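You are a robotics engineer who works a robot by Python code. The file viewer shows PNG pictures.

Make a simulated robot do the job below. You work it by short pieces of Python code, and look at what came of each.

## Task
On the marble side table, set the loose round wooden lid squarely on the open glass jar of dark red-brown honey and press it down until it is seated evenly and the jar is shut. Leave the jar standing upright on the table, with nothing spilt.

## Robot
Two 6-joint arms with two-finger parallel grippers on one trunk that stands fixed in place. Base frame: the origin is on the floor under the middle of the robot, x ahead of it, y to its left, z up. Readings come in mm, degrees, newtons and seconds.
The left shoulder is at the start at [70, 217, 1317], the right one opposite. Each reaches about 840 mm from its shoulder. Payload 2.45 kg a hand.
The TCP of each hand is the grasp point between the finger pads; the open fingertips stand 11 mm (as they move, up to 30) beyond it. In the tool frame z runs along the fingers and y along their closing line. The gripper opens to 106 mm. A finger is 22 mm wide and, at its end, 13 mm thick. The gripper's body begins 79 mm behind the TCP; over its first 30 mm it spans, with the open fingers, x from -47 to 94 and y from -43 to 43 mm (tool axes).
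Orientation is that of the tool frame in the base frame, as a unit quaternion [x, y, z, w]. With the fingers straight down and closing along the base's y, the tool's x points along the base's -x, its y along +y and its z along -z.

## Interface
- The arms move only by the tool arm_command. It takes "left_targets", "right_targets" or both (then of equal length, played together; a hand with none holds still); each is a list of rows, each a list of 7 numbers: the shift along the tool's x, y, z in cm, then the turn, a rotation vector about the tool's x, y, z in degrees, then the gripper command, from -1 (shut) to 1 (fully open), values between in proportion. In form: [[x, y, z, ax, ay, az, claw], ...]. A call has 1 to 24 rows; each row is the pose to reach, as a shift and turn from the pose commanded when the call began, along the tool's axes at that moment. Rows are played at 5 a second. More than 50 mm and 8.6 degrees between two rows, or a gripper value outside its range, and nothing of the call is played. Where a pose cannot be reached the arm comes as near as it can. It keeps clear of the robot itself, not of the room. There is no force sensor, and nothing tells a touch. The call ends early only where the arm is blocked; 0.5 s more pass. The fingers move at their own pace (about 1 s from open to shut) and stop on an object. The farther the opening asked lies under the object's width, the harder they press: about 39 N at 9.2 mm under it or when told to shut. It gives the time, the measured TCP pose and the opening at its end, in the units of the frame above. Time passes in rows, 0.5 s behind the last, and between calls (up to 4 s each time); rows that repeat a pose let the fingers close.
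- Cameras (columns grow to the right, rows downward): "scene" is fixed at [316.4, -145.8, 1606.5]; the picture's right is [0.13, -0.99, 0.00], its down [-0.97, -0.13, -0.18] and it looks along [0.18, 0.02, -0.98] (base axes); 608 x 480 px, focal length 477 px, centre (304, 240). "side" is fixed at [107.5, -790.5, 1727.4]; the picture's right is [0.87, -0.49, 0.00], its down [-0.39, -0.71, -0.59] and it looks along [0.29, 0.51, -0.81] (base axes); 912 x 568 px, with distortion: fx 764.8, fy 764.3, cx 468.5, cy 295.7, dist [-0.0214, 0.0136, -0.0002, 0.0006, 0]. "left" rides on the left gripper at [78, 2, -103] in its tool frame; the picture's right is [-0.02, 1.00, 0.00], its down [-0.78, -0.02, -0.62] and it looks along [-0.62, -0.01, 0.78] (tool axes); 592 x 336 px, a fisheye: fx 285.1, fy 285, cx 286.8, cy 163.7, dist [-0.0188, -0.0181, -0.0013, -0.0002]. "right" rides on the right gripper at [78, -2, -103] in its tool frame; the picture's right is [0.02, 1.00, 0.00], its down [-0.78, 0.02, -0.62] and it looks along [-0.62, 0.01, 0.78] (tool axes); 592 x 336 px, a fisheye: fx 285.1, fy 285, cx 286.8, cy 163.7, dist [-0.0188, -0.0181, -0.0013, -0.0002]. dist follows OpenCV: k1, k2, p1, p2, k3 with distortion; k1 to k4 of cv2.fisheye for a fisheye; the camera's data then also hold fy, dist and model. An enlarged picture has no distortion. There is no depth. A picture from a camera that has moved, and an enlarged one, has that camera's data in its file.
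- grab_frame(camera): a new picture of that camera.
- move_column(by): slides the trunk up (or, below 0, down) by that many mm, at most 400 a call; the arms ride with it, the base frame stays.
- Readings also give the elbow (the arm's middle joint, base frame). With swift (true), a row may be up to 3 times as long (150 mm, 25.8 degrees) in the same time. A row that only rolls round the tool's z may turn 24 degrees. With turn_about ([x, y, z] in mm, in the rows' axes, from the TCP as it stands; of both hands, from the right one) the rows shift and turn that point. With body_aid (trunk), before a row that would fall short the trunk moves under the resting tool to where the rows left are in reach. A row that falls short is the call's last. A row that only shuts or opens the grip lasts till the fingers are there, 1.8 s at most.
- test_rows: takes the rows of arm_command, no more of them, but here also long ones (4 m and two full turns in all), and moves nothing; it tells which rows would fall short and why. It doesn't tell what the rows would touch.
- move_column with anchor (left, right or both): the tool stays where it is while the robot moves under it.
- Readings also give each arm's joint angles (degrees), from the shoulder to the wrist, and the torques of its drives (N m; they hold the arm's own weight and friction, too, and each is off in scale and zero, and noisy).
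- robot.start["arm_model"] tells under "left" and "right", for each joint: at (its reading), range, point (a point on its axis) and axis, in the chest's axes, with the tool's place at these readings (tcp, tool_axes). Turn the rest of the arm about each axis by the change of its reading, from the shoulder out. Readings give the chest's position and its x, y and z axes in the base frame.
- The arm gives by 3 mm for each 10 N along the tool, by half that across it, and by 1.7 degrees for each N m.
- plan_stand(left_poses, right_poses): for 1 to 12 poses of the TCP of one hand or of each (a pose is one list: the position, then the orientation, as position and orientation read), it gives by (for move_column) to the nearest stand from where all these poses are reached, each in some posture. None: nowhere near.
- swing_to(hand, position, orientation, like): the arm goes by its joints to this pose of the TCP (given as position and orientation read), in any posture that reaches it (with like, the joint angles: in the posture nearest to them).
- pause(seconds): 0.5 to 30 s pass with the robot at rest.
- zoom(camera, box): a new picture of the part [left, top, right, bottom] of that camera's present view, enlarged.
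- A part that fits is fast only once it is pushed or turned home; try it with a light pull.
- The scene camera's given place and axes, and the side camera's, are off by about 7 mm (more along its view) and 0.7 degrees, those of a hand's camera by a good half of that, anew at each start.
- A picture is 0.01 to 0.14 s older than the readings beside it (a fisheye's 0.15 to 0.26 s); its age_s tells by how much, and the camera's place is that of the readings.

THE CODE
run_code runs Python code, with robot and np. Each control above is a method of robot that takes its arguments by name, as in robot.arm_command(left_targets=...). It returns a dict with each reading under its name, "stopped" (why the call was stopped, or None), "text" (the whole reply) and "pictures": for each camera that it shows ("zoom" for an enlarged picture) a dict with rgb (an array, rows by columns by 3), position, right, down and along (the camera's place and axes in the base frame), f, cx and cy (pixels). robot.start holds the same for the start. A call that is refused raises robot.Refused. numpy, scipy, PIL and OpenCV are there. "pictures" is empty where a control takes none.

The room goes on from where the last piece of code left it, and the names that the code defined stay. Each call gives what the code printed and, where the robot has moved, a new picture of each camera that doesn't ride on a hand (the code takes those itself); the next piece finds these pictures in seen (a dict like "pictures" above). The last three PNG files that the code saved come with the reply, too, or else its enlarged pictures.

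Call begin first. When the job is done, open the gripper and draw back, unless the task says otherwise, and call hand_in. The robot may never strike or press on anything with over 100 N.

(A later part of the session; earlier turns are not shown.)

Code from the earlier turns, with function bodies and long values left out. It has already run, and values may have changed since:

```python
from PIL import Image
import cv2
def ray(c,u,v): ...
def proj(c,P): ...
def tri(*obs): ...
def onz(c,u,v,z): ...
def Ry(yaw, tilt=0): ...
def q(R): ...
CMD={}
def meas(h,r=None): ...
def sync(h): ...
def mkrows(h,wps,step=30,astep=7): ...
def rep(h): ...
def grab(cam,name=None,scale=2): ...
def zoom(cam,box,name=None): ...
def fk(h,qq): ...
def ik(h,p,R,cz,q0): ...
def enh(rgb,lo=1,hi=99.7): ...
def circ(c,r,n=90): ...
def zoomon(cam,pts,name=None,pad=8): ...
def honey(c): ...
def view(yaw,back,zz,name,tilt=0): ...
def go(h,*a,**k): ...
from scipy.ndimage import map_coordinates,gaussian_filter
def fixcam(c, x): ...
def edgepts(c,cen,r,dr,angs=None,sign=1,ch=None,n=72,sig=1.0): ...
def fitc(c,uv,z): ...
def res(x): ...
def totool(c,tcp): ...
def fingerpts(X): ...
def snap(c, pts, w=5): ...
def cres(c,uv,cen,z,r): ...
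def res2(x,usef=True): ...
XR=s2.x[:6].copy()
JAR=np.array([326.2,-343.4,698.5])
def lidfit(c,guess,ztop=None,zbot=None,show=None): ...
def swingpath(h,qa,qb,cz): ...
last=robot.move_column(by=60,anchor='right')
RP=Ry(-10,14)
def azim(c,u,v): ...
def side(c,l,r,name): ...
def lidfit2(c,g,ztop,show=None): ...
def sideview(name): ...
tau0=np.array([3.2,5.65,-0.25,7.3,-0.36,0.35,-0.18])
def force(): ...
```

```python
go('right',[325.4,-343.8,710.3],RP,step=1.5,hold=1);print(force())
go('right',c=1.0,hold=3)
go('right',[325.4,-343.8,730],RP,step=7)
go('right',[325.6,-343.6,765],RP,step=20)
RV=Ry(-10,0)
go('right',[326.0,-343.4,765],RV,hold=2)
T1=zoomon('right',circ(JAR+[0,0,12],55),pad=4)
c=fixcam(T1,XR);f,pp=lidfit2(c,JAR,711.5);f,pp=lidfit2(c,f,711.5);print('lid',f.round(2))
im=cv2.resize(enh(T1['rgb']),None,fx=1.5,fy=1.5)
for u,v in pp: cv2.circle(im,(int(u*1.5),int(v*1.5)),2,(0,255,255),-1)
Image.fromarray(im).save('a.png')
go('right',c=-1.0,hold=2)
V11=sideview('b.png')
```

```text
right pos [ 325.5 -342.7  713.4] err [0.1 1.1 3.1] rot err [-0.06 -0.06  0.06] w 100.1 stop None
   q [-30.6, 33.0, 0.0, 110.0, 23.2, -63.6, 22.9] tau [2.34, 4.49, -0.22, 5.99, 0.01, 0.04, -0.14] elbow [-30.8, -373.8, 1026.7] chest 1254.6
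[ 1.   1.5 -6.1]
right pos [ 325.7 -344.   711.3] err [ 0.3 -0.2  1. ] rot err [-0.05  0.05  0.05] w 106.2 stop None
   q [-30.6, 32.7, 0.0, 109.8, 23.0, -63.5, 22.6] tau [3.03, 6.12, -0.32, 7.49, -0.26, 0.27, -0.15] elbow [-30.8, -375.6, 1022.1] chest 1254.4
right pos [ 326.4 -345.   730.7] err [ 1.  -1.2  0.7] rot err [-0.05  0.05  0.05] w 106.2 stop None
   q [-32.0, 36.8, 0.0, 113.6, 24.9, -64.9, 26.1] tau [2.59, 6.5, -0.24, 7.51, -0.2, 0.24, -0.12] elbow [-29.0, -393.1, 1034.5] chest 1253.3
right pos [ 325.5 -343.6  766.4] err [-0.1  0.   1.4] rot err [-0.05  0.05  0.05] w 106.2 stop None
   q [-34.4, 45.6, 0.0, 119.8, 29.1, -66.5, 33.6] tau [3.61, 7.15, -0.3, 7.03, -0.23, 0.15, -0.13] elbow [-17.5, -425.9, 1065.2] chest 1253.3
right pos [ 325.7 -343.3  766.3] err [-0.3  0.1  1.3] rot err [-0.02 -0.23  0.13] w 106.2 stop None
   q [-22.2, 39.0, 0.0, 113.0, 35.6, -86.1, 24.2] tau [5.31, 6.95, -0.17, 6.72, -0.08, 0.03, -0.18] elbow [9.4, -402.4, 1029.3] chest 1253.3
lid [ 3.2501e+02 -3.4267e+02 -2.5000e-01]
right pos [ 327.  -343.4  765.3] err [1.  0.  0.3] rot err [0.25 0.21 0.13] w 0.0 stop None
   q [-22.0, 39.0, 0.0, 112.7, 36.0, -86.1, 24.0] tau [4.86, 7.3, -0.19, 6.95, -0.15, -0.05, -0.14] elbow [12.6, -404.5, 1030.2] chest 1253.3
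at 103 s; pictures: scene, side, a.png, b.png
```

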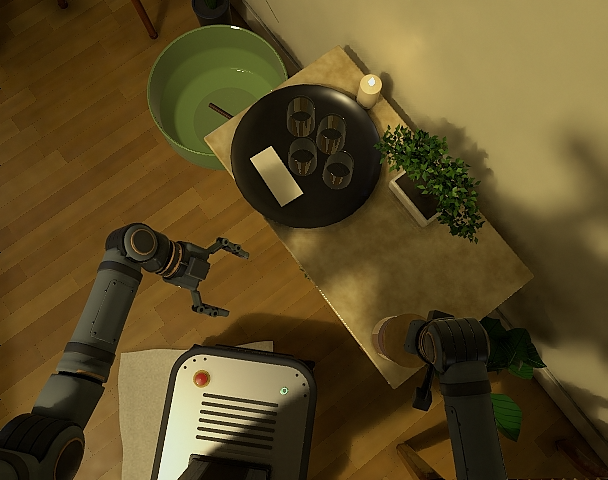

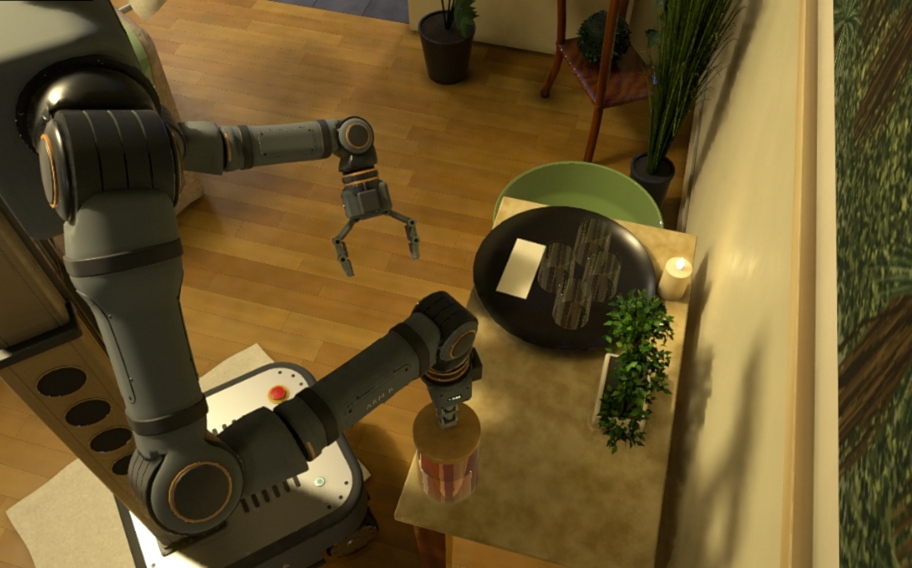

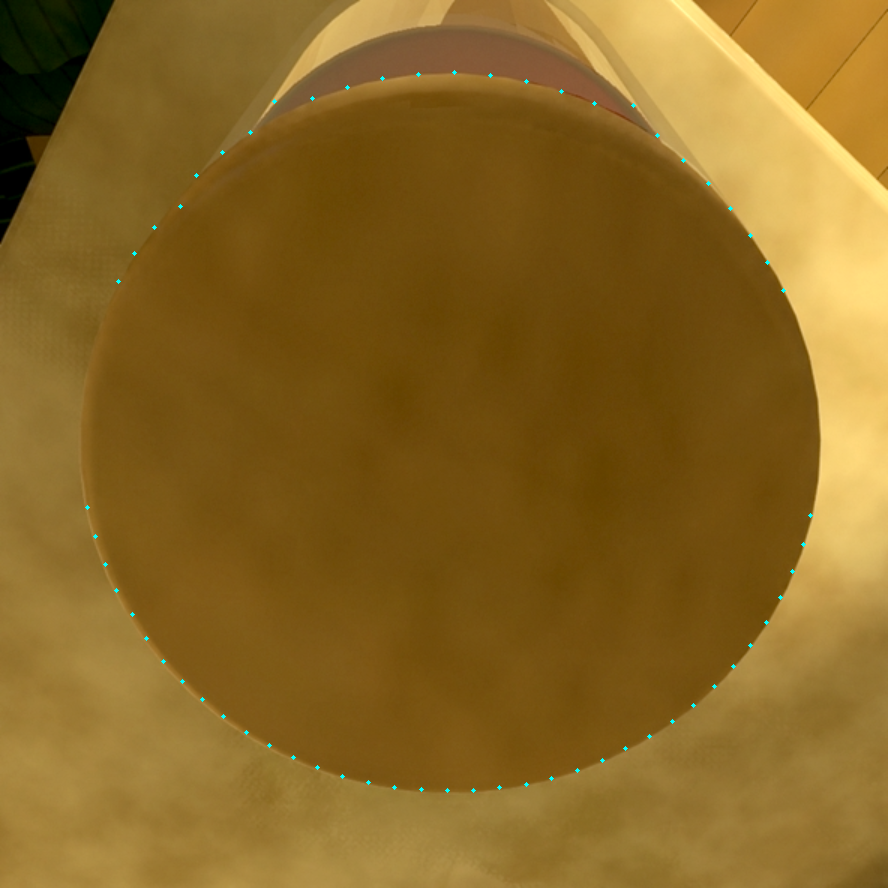

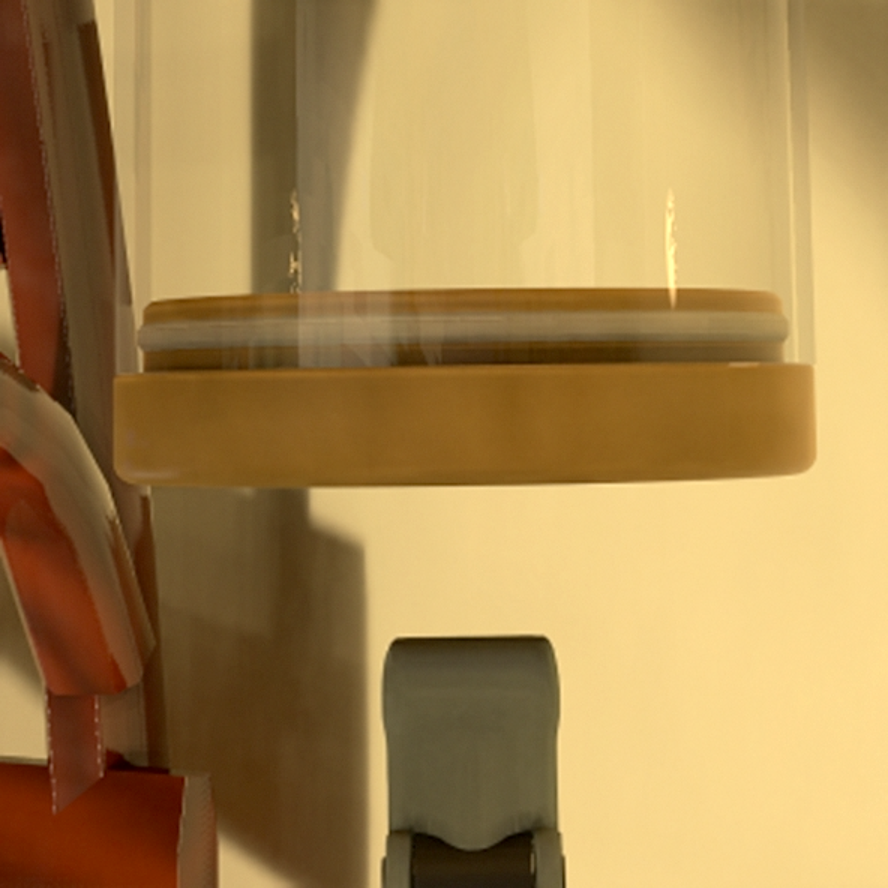

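```python
go('right',[325.4,-343.2,746],RV,step=6,hold=1)
tau0=np.array(last['right_joint torques'])
for zz in [740,735,730,726]:
    go('right',[325.4,-343.2,zz],RV,step=2,hold=2);F=force();print('F',F)
    if zz==735: V12=sideview('a.png')
    if abs(F[2])>55 or last['stopped']: break
V13=sideview('b.png')
```

```text
right pos [ 326.4 -343.3  746.6] err [ 1.  -0.1  0.6] rot err [0.25 0.21 0.13] w 0.0 stop None
   q [-21.5, 35.6, 0.0, 109.8, 33.1, -84.9, 21.3] tau [4.39, 6.25, -0.23, 6.96, -0.21, 0.02, -0.17] elbow [8.1, -392.3, 1017.4] chest 1253.3
right pos [ 325.7 -342.   742.8] err [0.3 1.2 2.8] rot err [ 0.11 -0.01  0.13] w 0.0 stop None
   q [-21.4, 34.8, 0.0, 109.0, 32.3, -84.4, 20.7] tau [3.29, 5.44, -0.24, 6.5, 0.03, -0.16, -0.14] elbow [6.9, -384.7, 1016.5] chest 1253.4
F [-1.1  1.3 -2.1]
right pos [ 325.7 -341.9  742.8] err [0.3 1.3 7.8] rot err [-0.11  0.01  0.13] w 0.0 stop None
   q [-21.0, 34.4, 0.0, 108.6, 31.9, -84.7, 20.3] tau [0.82, 3.56, -0.27, 3.5, 0.58, 0.51, -0.12] elbow [11.7, -384.6, 1016.3] chest 1254.1
F [  1.    2.7 -15.8]
right pos [ 325.7 -341.8  742.7] err [ 0.3  1.4 12.7] rot err [-0.35 -0.08  0.02] w 0.0 stop None
   q [-20.8, 34.1, 0.0, 108.4, 31.5, -84.8, 20.1] tau [-1.83, 1.13, -0.3, 0.58, 1.07, 0.87, -0.22] elbow [10.0, -383.7, 1016.2] chest 1254.3
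F [  2.6   4.9 -29.4]
right pos [ 325.7 -341.8  742.7] err [ 0.3  1.4 16.7] rot err [-0.35 -0.08  0.13] w 0.0 stop None
   q [-20.6, 34.1, 0.0, 108.1, 31.6, -84.7, 19.9] tau [-3.75, 0.09, -0.31, -1.8, 0.93, 1.18, -0.21] elbow [13.1, -382.7, 1012.3] chest 1254.1
F [  3.9   4.6 -39.1]
at 108 s; pictures: scene, side, a.png, b.png
```

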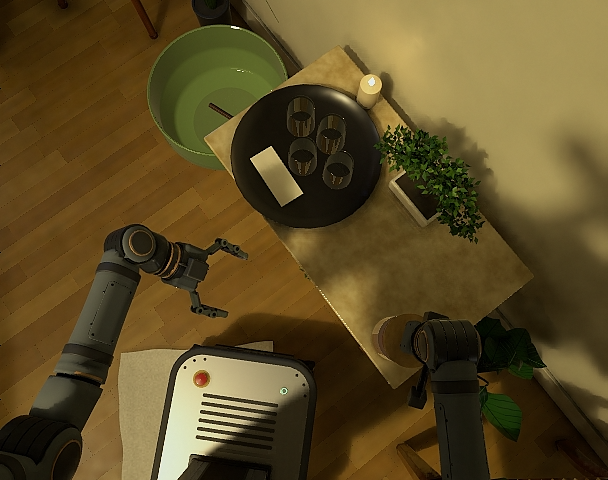

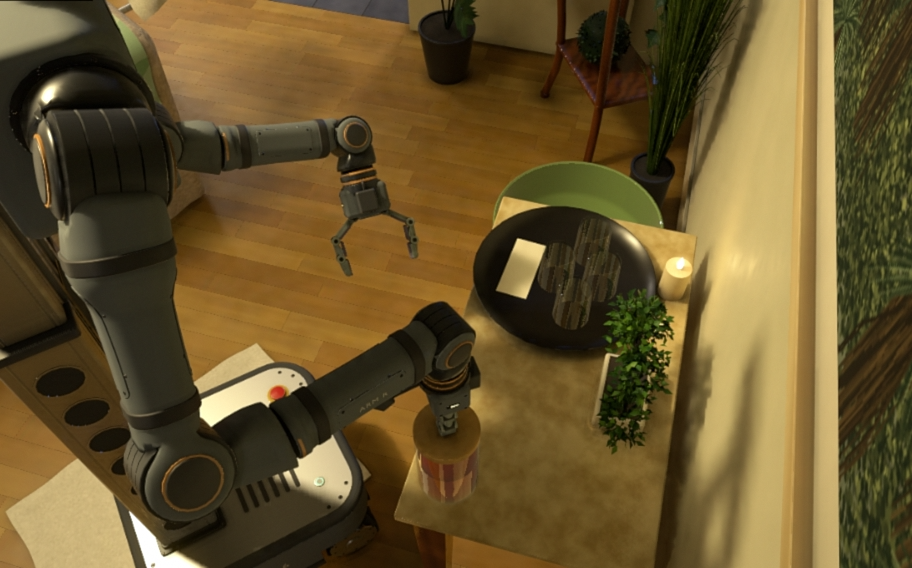

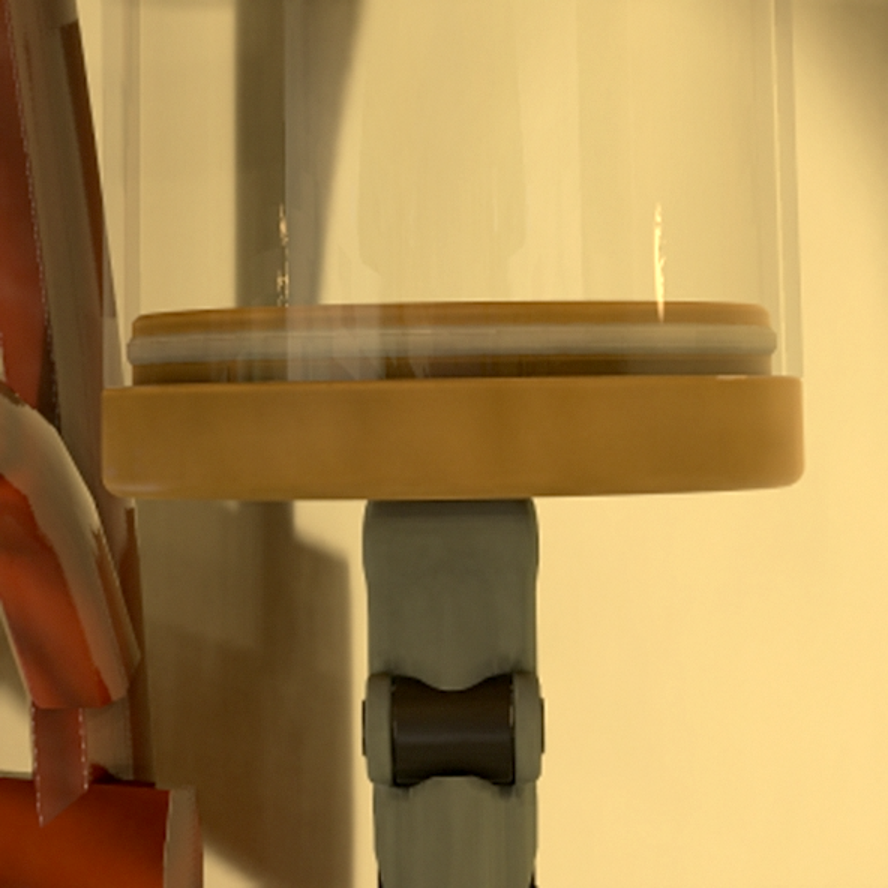

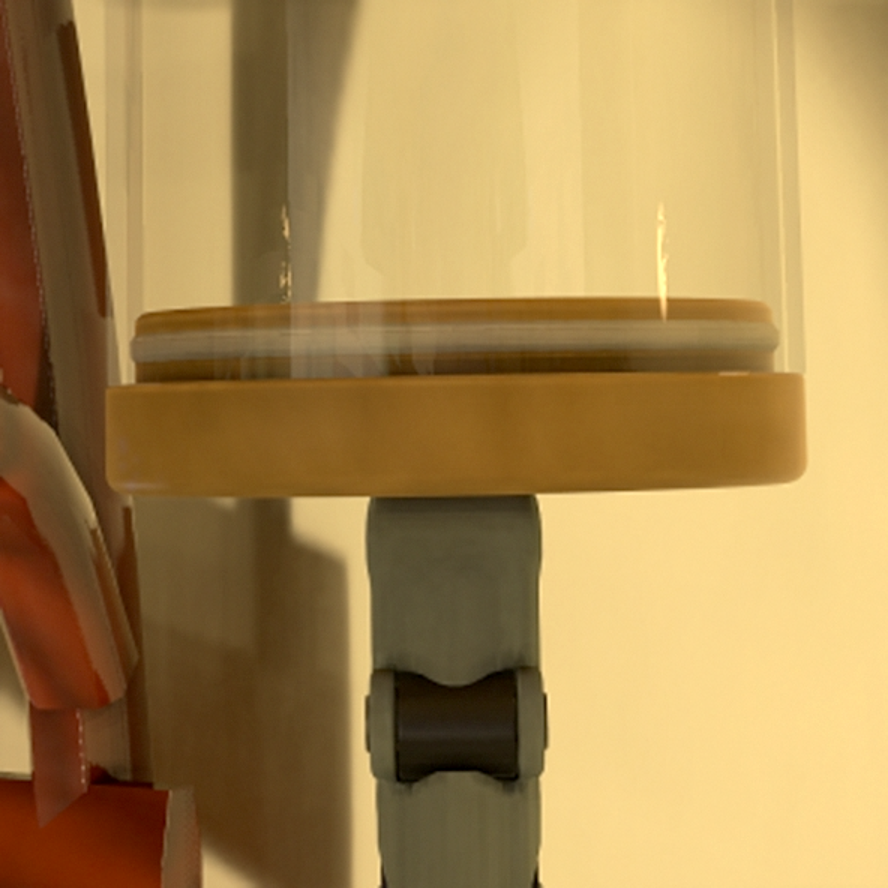

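```python
go('right',[325.4,-343.2,722.5],RV,step=1.5,hold=4);print('F',force())
go('right',[325.4,-343.2,745],RV,step=4)
go('right',[325.4,-343.2,765],RV,step=10)
go('right',c=1.0,hold=2)
go('right',[325.2,-343.2,730],RV,step=12,hold=2)
T2=zoomon('right',circ(JAR+[0,0,12],55),pad=4)
c=fixcam(T2,XR);f,pp=lidfit2(c,[325,-342.7],711.5);f,pp=lidfit2(c,f,711.5);print('lid',f.round(2))
p,R=meas('right');print('lid in tool',(R.T@(np.r_[f[:2],711.5+f[2]]-p)).round(1))
im=cv2.resize(enh(T2['rgb']),None,fx=1.5,fy=1.5)
for u,v in pp: cv2.circle(im,(int(u*1.5),int(v*1.5)),2,(0,255,255),-1)
Image.fromarray(im).save('a.png')
V14=sideview('b.png')
```

```text
clock: 109.4
left_position: [388.4, 6.2, 685.1]
left_orientation: [0.71, 0.598, -0.285, 0.239]
left_width: 106.0
left_joint angles: [2.5, -8.2, 0.0, 71.2, 35.1, -83.4, -106.3]
left_joint torques: [7.46, -3.79, 0.25, 7.89, 0.79, -0.51, 0.04]
left_elbow: [113.6, 172.5, 958.2]
right_position: [326.7, -343.9, 740.8]
right_orientation: [0.086, 0.996, -0.001, -0.003]
right_width: 0.0
right_joint angles: [-20.8, 34.6, 0.0, 108.9, 32.0, -85.3, 20.4]
right_joint torques: [5.6, 6.07, -0.19, 5.4, -0.91, 0.91, -0.19]
right_elbow: [10.2, -385.3, 1016.5]
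right joints allow a turn about the tool's z of: [150.0, -190.0]
trunk travel left (down, up): [-727.0, 213.0]
chest position: [2.7, -1.3, 1253.6]
chest axes: [[1.0, 0.0003, -0.0016], [-0.0003, 1.0, 0.0009], [0.0016, -0.0009, 1.0]]
stopped in row 5 (right hand): the arm was blocked; the commanded pose is now the measured one
right pos [ 326.7 -343.9  740.8] err [ 1.3 -0.7 18.3] rot err [-0.08  0.35  0.13] w 0.0 stop stopped in row 5 (right hand): the arm was blocked; the commanded pose is now the measured one
   q [-20.8, 34.6, 0.0, 108.9, 32.0, -85.3, 20.4] tau [5.6, 6.07, -0.19, 5.4, -0.91, 0.91, -0.19] elbow [10.2, -385.3, 1016.5] chest 1253.6
!!! ['stopped in row 5 (right hand): the arm was blocked; the commanded pose is now the measured one'] stopped in row 5 (right hand): the arm was blocked; the commanded pose is now the measured one
F [ 6.2 -1.8 -8.4]
right pos [ 327.  -343.   744.1] err [ 1.6  0.2 -0.9] rot err [-0.36 -0.2   0.13] w 0.0 stop None
   q [-21.2, 34.7, 0.0, 109.3, 31.7, -84.9, 20.7] tau [4.62, 6.92, -0.34, 7.46, -0.06, -0.09, -0.11] elbow [10.1, -388.4, 1017.5] chest 1253.5
right pos [ 328.1 -343.6  762.2] err [ 2.7 -0.4 -2.8] rot err [-0.36 -0.2   0.13] w 0.0 stop None
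   q [-22.0, 38.6, 0.0, 112.6, 35.0, -86.1, 23.7] tau [4.5, 7.47, -0.2, 7.29, -0.04, 0.03, -0.1] elbow [10.5, -400.4, 1025.1] chest 1253.5
right pos [ 327.2 -343.5  764.1] err [ 1.8 -0.3 -0.9] rot err [-0.12 -0.1   0.24] w 105.9 stop None
   q [-22.2, 38.7, 0.0, 112.7, 35.3, -85.7, 23.8] tau [4.49, 6.71, -0.31, 7.19, -0.24, -0.14, -0.15] elbow [10.2, -403.5, 1028.6] chest 1253.5
right pos [ 326.2 -344.1  728.4] err [ 1.  -0.9 -1.6] rot err [-0.23  0.02  0.24] w 105.9 stop None
   q [-20.7, 32.6, 0.0, 106.6, 30.3, -83.3, 18.7] tau [4.99, 6.02, -0.24, 7.43, -0.22, 0.02, -0.13] elbow [8.8, -378.6, 1008.2] chest 1253.6
lid [ 327.2  -342.63   -1.03]
lid in tool [-0.7  1.7 17.9]
at 116 s; pictures: scene, side, a.png, b.png
```

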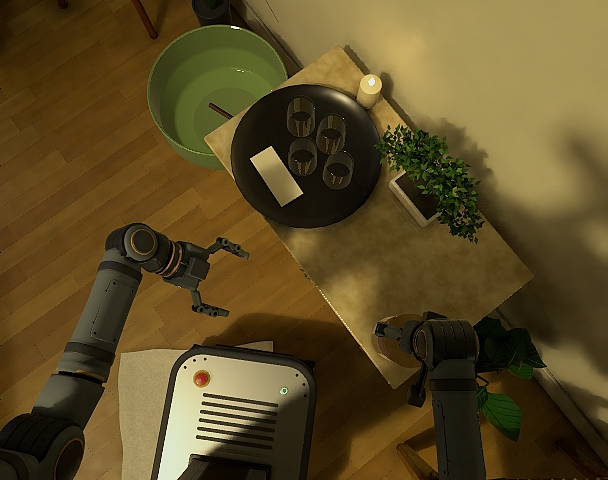

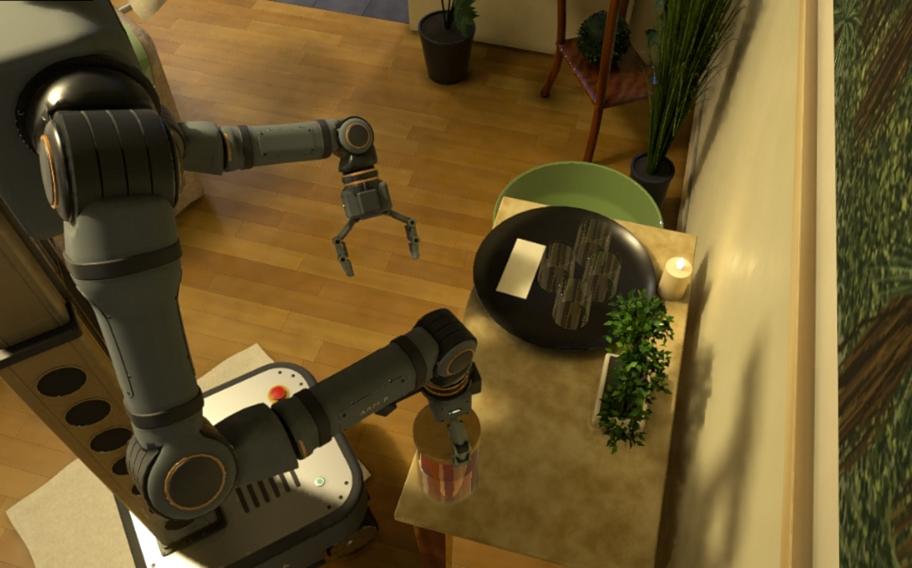

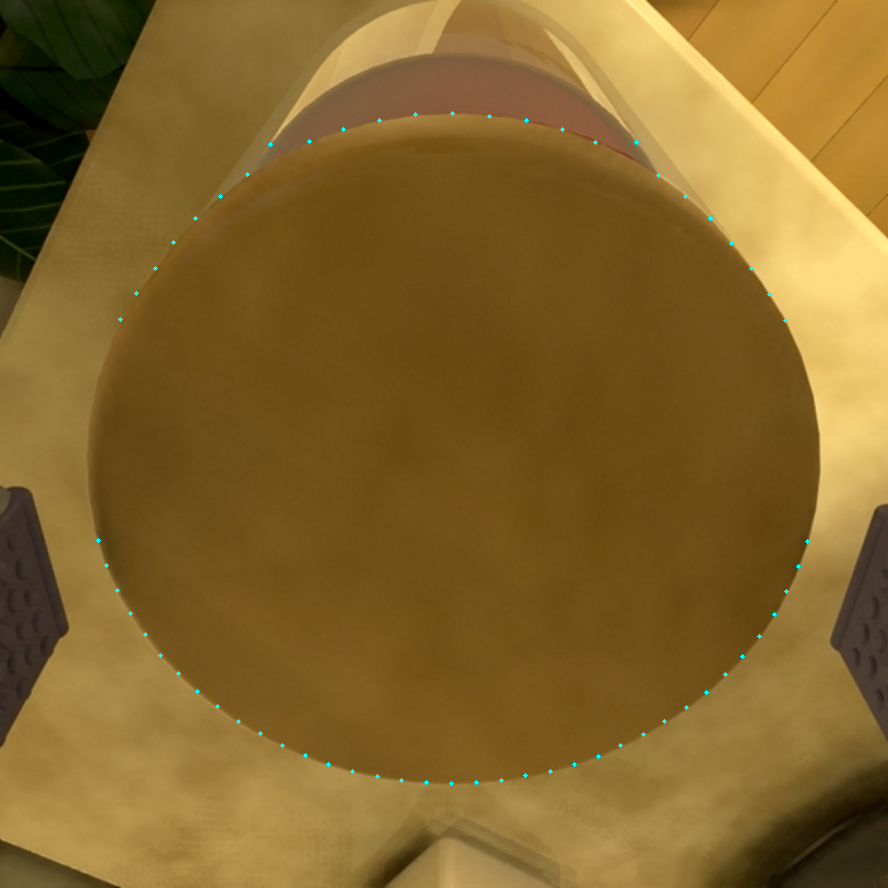

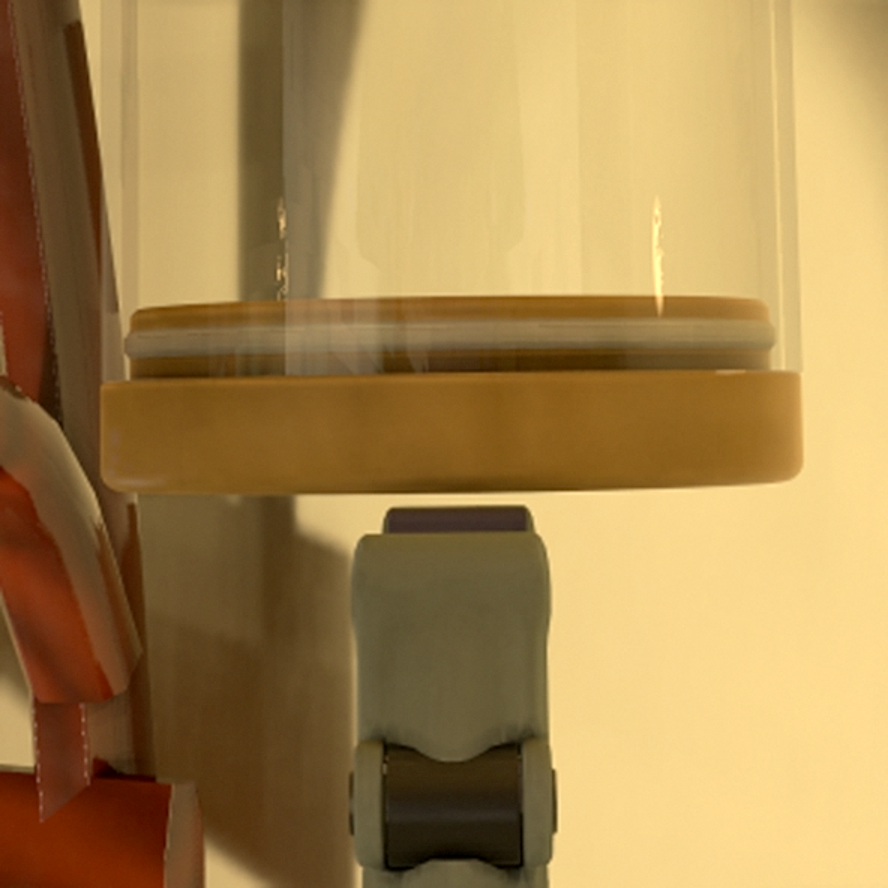

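```python
go('right',[325.6,-341.7,716.5],RV,step=4,hold=2)
V15=sideview('a.png')
tau0=np.array(last['right_joint torques'])
go('right',c=0.62,hold=3);print(force())
V16=sideview('b.png')
go('right',CMD['right'][0]+[0,0,3.0],step=1,hold=3);print(force())
V17=sideview('c.png')
```

```text
right pos [ 327.6 -340.6  716. ] err [ 2.   1.1 -0.5] rot err [-0.12 -0.1   0.24] w 105.9 stop None
   q [-20.1, 30.1, 0.0, 104.3, 28.2, -82.1, 17.0] tau [5.27, 5.78, -0.32, 7.23, -0.23, -0.1, -0.16] elbow [8.9, -367.5, 1004.0] chest 1253.5
right pos [ 327.1 -343.4  717.1] err [ 1.5 -1.7  0.6] rot err [-0.25 -0.21  0.24] w 100.0 stop None
   q [-20.1, 30.5, 0.0, 104.3, 28.5, -82.2, 17.1] tau [4.52, 4.65, -0.18, 7.3, 0.54, 0.22, -0.17] elbow [9.5, -368.9, 1004.7] chest 1253.6
[-0.3  2.6 -1.7]
right pos [ 325.9 -342.7  717.9] err [ 0.3 -1.  -1.6] rot err [-0.12 -0.1   0.13] w 100.0 stop None
   q [-20.2, 30.6, 0.0, 104.7, 28.7, -82.4, 17.3] tau [4.67, 5.88, -0.2, 7.75, -0.19, 0.03, -0.11] elbow [11.3, -366.4, 1004.7] chest 1253.5
[-1.6  0.4  2.1]
at 120 s; pictures: scene, side, a.png, b.png, c.png
```

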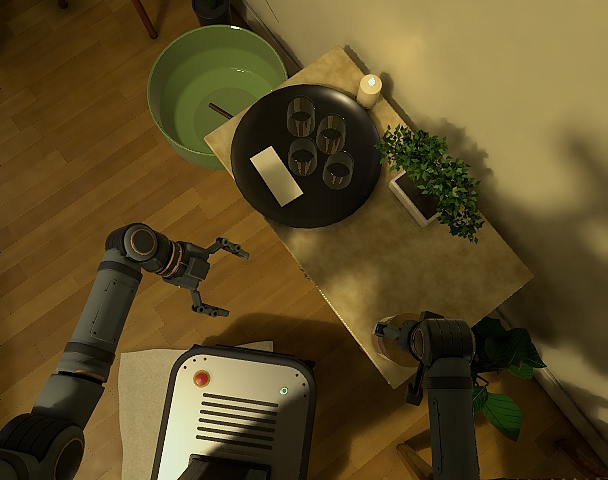

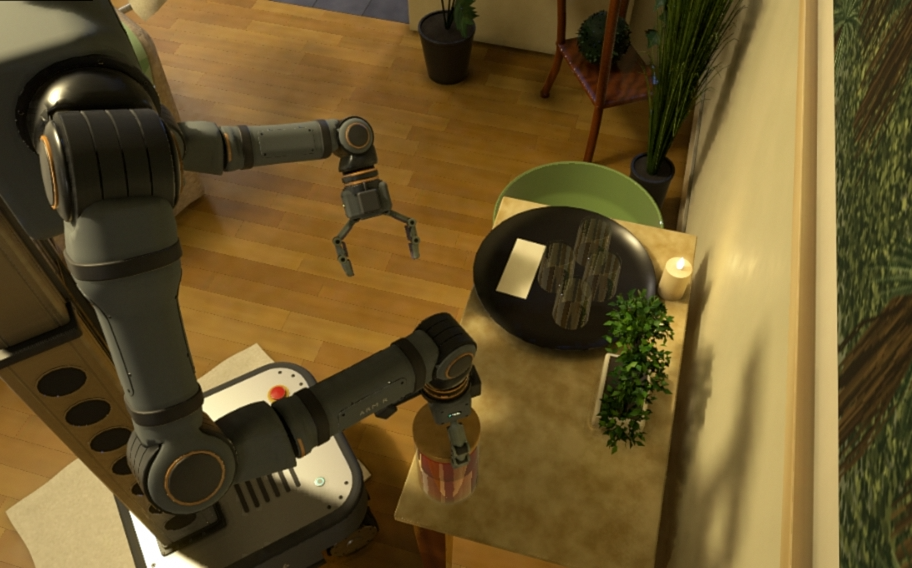

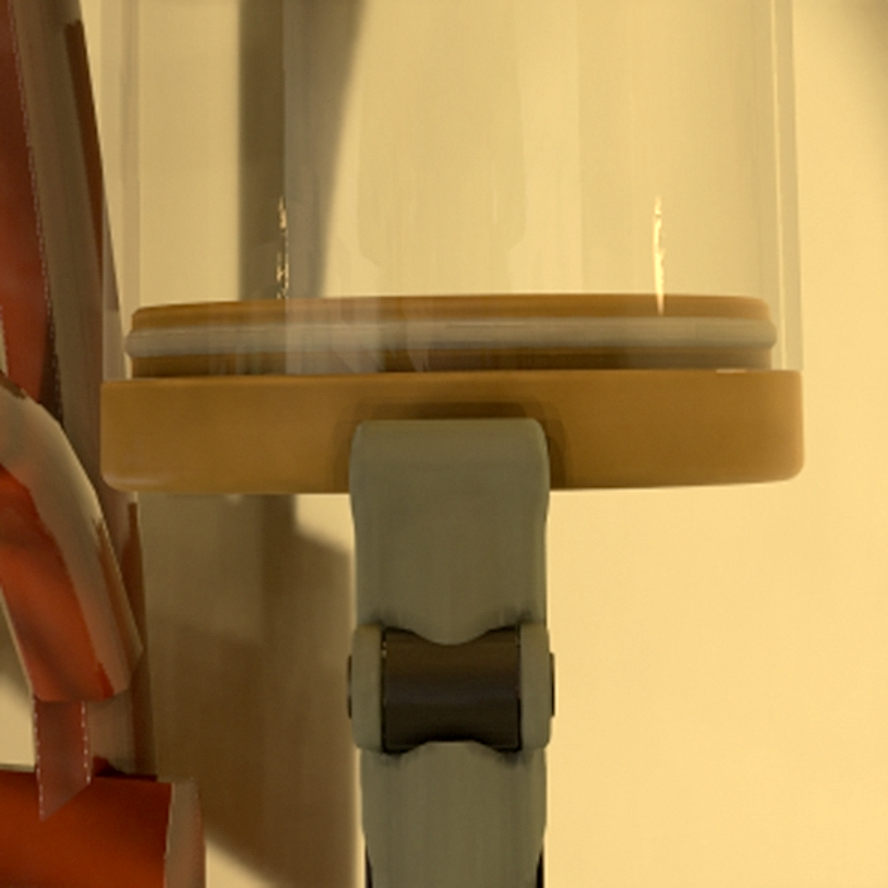

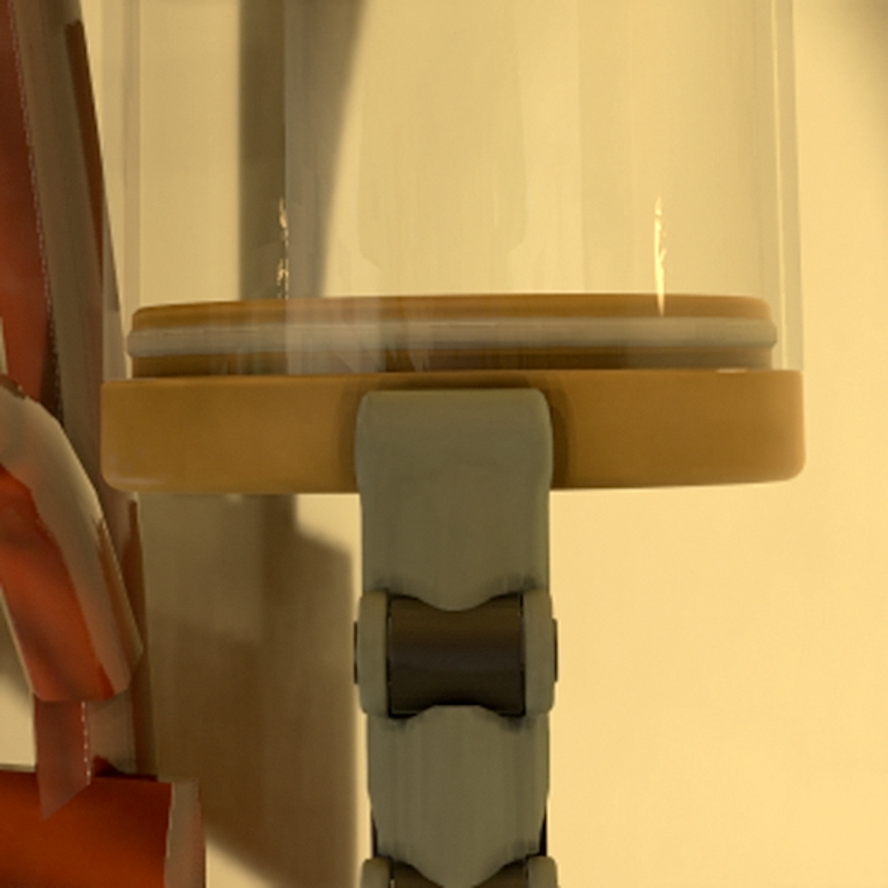

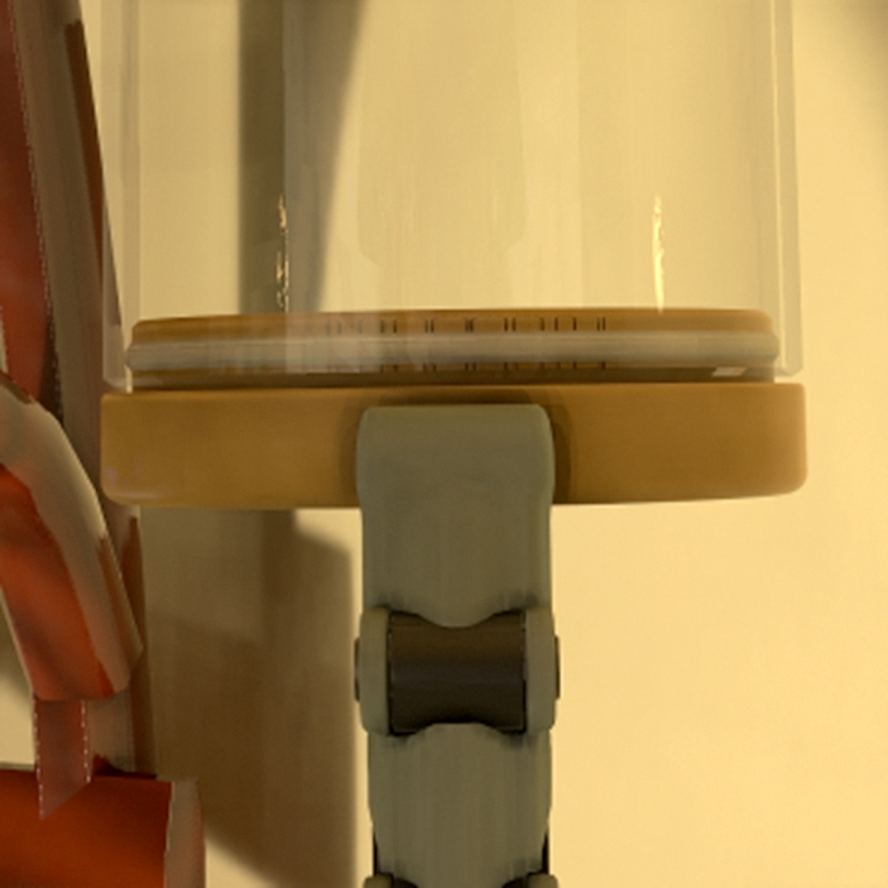

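```python
go('right',CMD['right'][0]+[0,-0.7,2.0],step=1,hold=3);print(force())
V18=sideview('a.png')
go('right',CMD['right'][0]+[0,0,2.0],step=1,hold=3);print(force())
V19=sideview('b.png')
```

```text
right pos [ 326.9 -342.3  719.4] err [ 1.3  0.1 -2.1] rot err [-0.12 -0.1   0.13] w 100.0 stop None
   q [-20.4, 31.1, 0.0, 105.0, 29.1, -82.4, 17.6] tau [5.21, 6.67, -0.25, 7.41, -0.13, -0.03, -0.13] elbow [8.6, -370.3, 1005.2] chest 1253.5
[-0.9 -1.2  2.1]
right pos [ 327.  -343.8  722.2] err [ 1.4 -1.4 -1.3] rot err [-0.12 -0.1   0.13] w 100.0 stop None
   q [-20.4, 31.6, 0.0, 105.4, 29.5, -82.6, 17.9] tau [5.16, 6.56, -0.32, 7.31, -0.18, -0.06, -0.15] elbow [8.1, -372.7, 1008.0] chest 1253.5
[-0.8 -1.1  1.7]
at 122 s; pictures: scene, side, a.png, b.png
```

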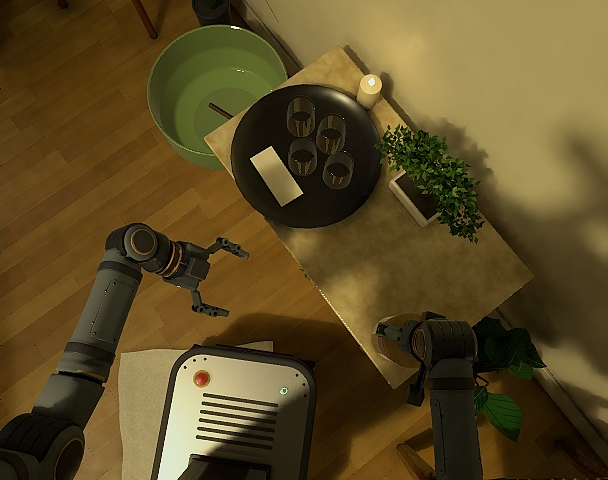

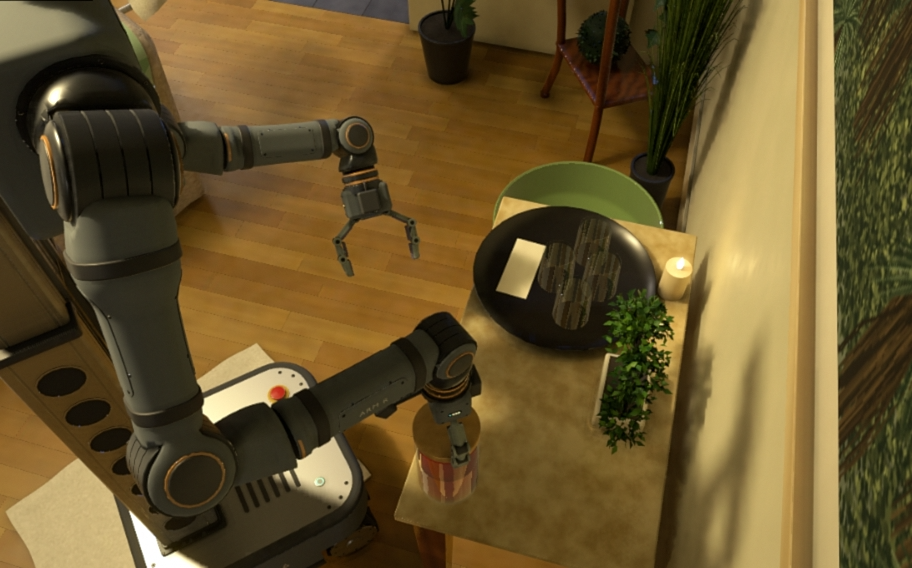

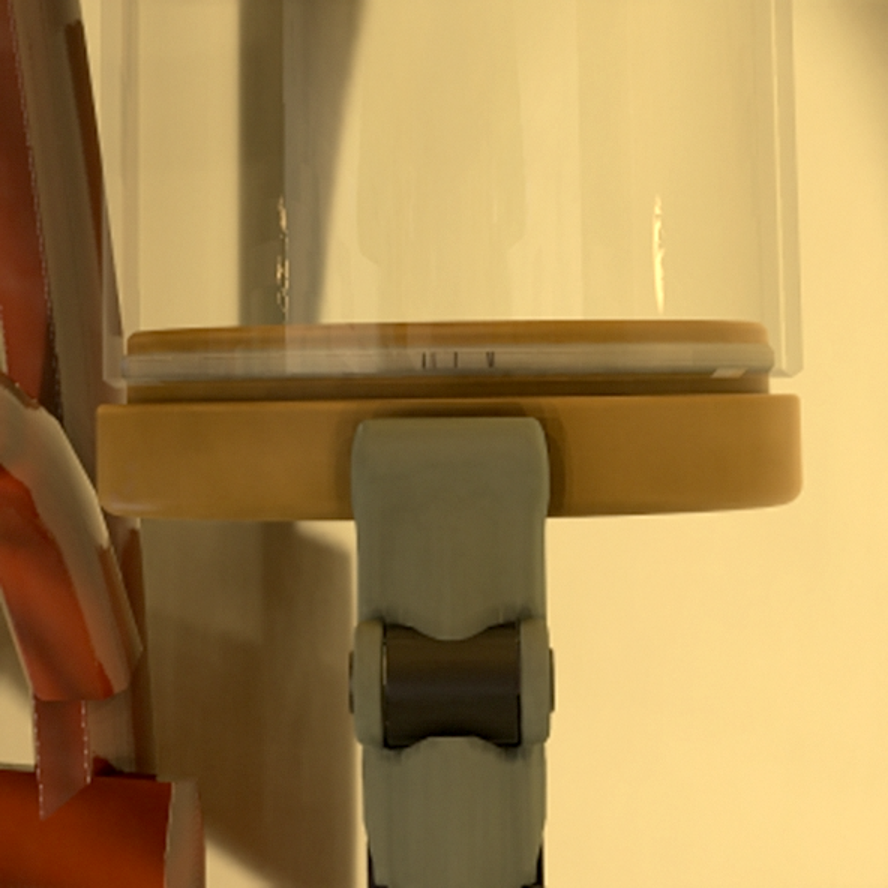

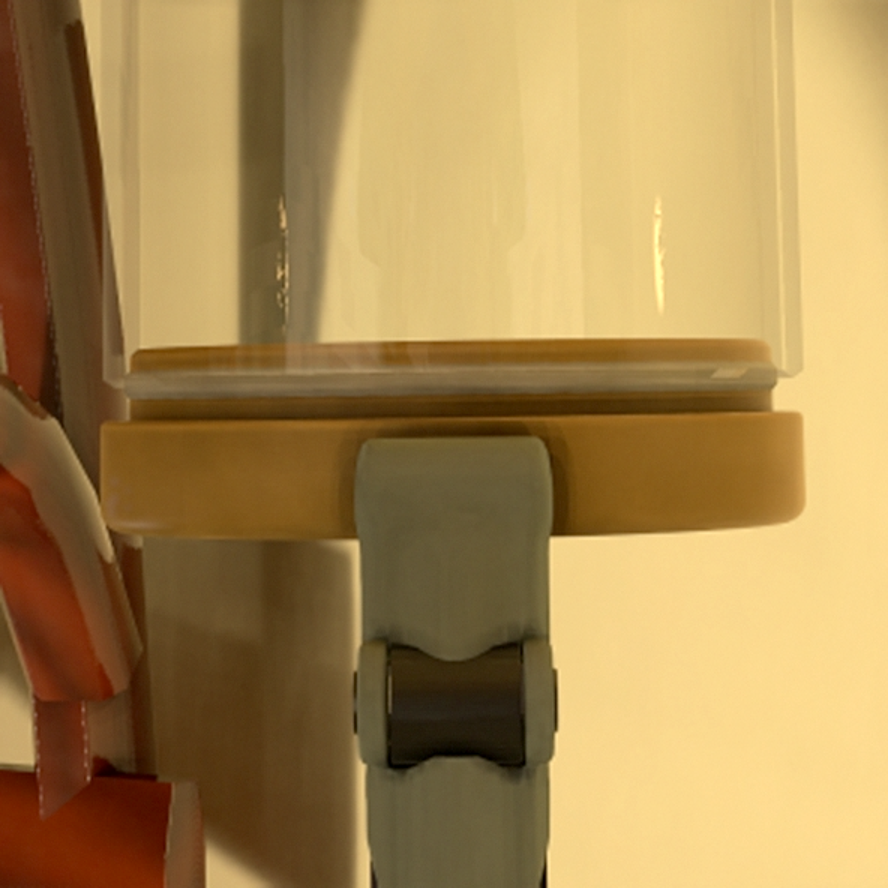

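```python
def gapm():
    V=sideview(None);im=cv2.resize(V['rgb'],None,fx=1.5,fy=1.5).astype(float)
    out=[]
    for u in (200,300,620,700):
        col=gaussian_filter(im[:,u-6:u+6,2].mean(1),1.5);d=np.gradient(col);out.append(455+int(np.argmax(d[455:570])))
    # jar highlight as reference
    g=im[150:300,630:700].sum(2);m=g>np.percentile(g,98.5);ys,xs=np.nonzero(m)
    return out[2:],(150+ys.min(),round(630+xs.mean(),1)),V
base=np.array([325.6,-342.6,0])
LOG=[]
for zz in [720,718,717,716,715,714,712,710.5,713,715,716,716.7,717.4,718.1,718.8,719.5,720.2]:
    go('right',base+[0,0,zz],RV,step=1.5,hold=1,quiet=True);g=gapm();LOG.append(g[2])
    print(zz,last['right_position'],force(),g[:2],last['stopped'])
```

```text
720 [328.4, -343.6, 718.6] [-1.4  0.3  1.6] ([514, 510], (np.int64(211), np.float64(657.6))) None
718 [327.3, -343.4, 715.9] [ 0.1 -0.4  0.2] ([499, 496], (np.int64(211), np.float64(657.7))) None
717 [327.3, -343.4, 715.8] [-1.8 -1.6  1.9] ([491, 488], (np.int64(211), np.float64(657.8))) None
716 [327.0, -343.7, 715.8] [ 0.1 -0.1 -3.5] ([488, 486], (np.int64(224), np.float64(657.7))) None
715 [327.0, -343.5, 715.9] [ 0.6  1.4 -8.4] ([491, 488], (np.int64(210), np.float64(659.6))) None
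714 [327.0, -343.5, 715.9] [  1.4   2.  -11.3] ([490, 488], (np.int64(209), np.float64(660.4))) None
712 [327.0, -343.5, 715.9] [  2.7   2.9 -16.4] ([488, 485], (np.int64(208), np.float64(655.3))) None
710.5 [327.0, -343.5, 715.9] [  3.4   3.4 -19.5] ([488, 485], (np.int64(208), np.float64(662.3))) None
713 [327.0, -343.5, 715.9] [  0.1   1.9 -10.6] ([488, 485], (np.int64(208), np.float64(662.4))) None
715 [327.0, -343.5, 715.9] [-1.2  0.8 -5.3] ([501, 498], (np.int64(221), np.float64(666.1))) None
716 [327.0, -343.5, 715.9] [ 1.9  1.3 -5.1] ([500, 498], (np.int64(220), np.float64(665.2))) None
716.7 [327.0, -343.5, 716.0] [-2.1 -0.  -0.2] ([494, 491], (np.int64(214), np.float64(667.2))) None
717.4 [326.9, -343.5, 716.0] [-3.4 -0.4  3. ] ([496, 493], (np.int64(228), np.float64(663.9))) None
718.1 [326.9, -343.5, 716.0] [-2.3  0.3  0.8] ([497, 494], (np.int64(216), np.float64(663.2))) None
718.8 [327.0, -343.5, 716.0] [-0.1  0.4  2.8] ([497, 494], (np.int64(232), np.float64(664.0))) None
719.5 [327.4, -342.5, 718.6] [-2.5 -1.1  3.5] ([497, 494], (np.int64(216), np.float64(665.1))) None
720.2 [327.2, -342.7, 718.4] [-1.2 -0.9  2.2] ([512, 509], (np.int64(217), np.float64(663.9))) None
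at 132 s; pictures: scene, side, 268_zoom.png, 271_zoom.png, 274_zoom.png
```

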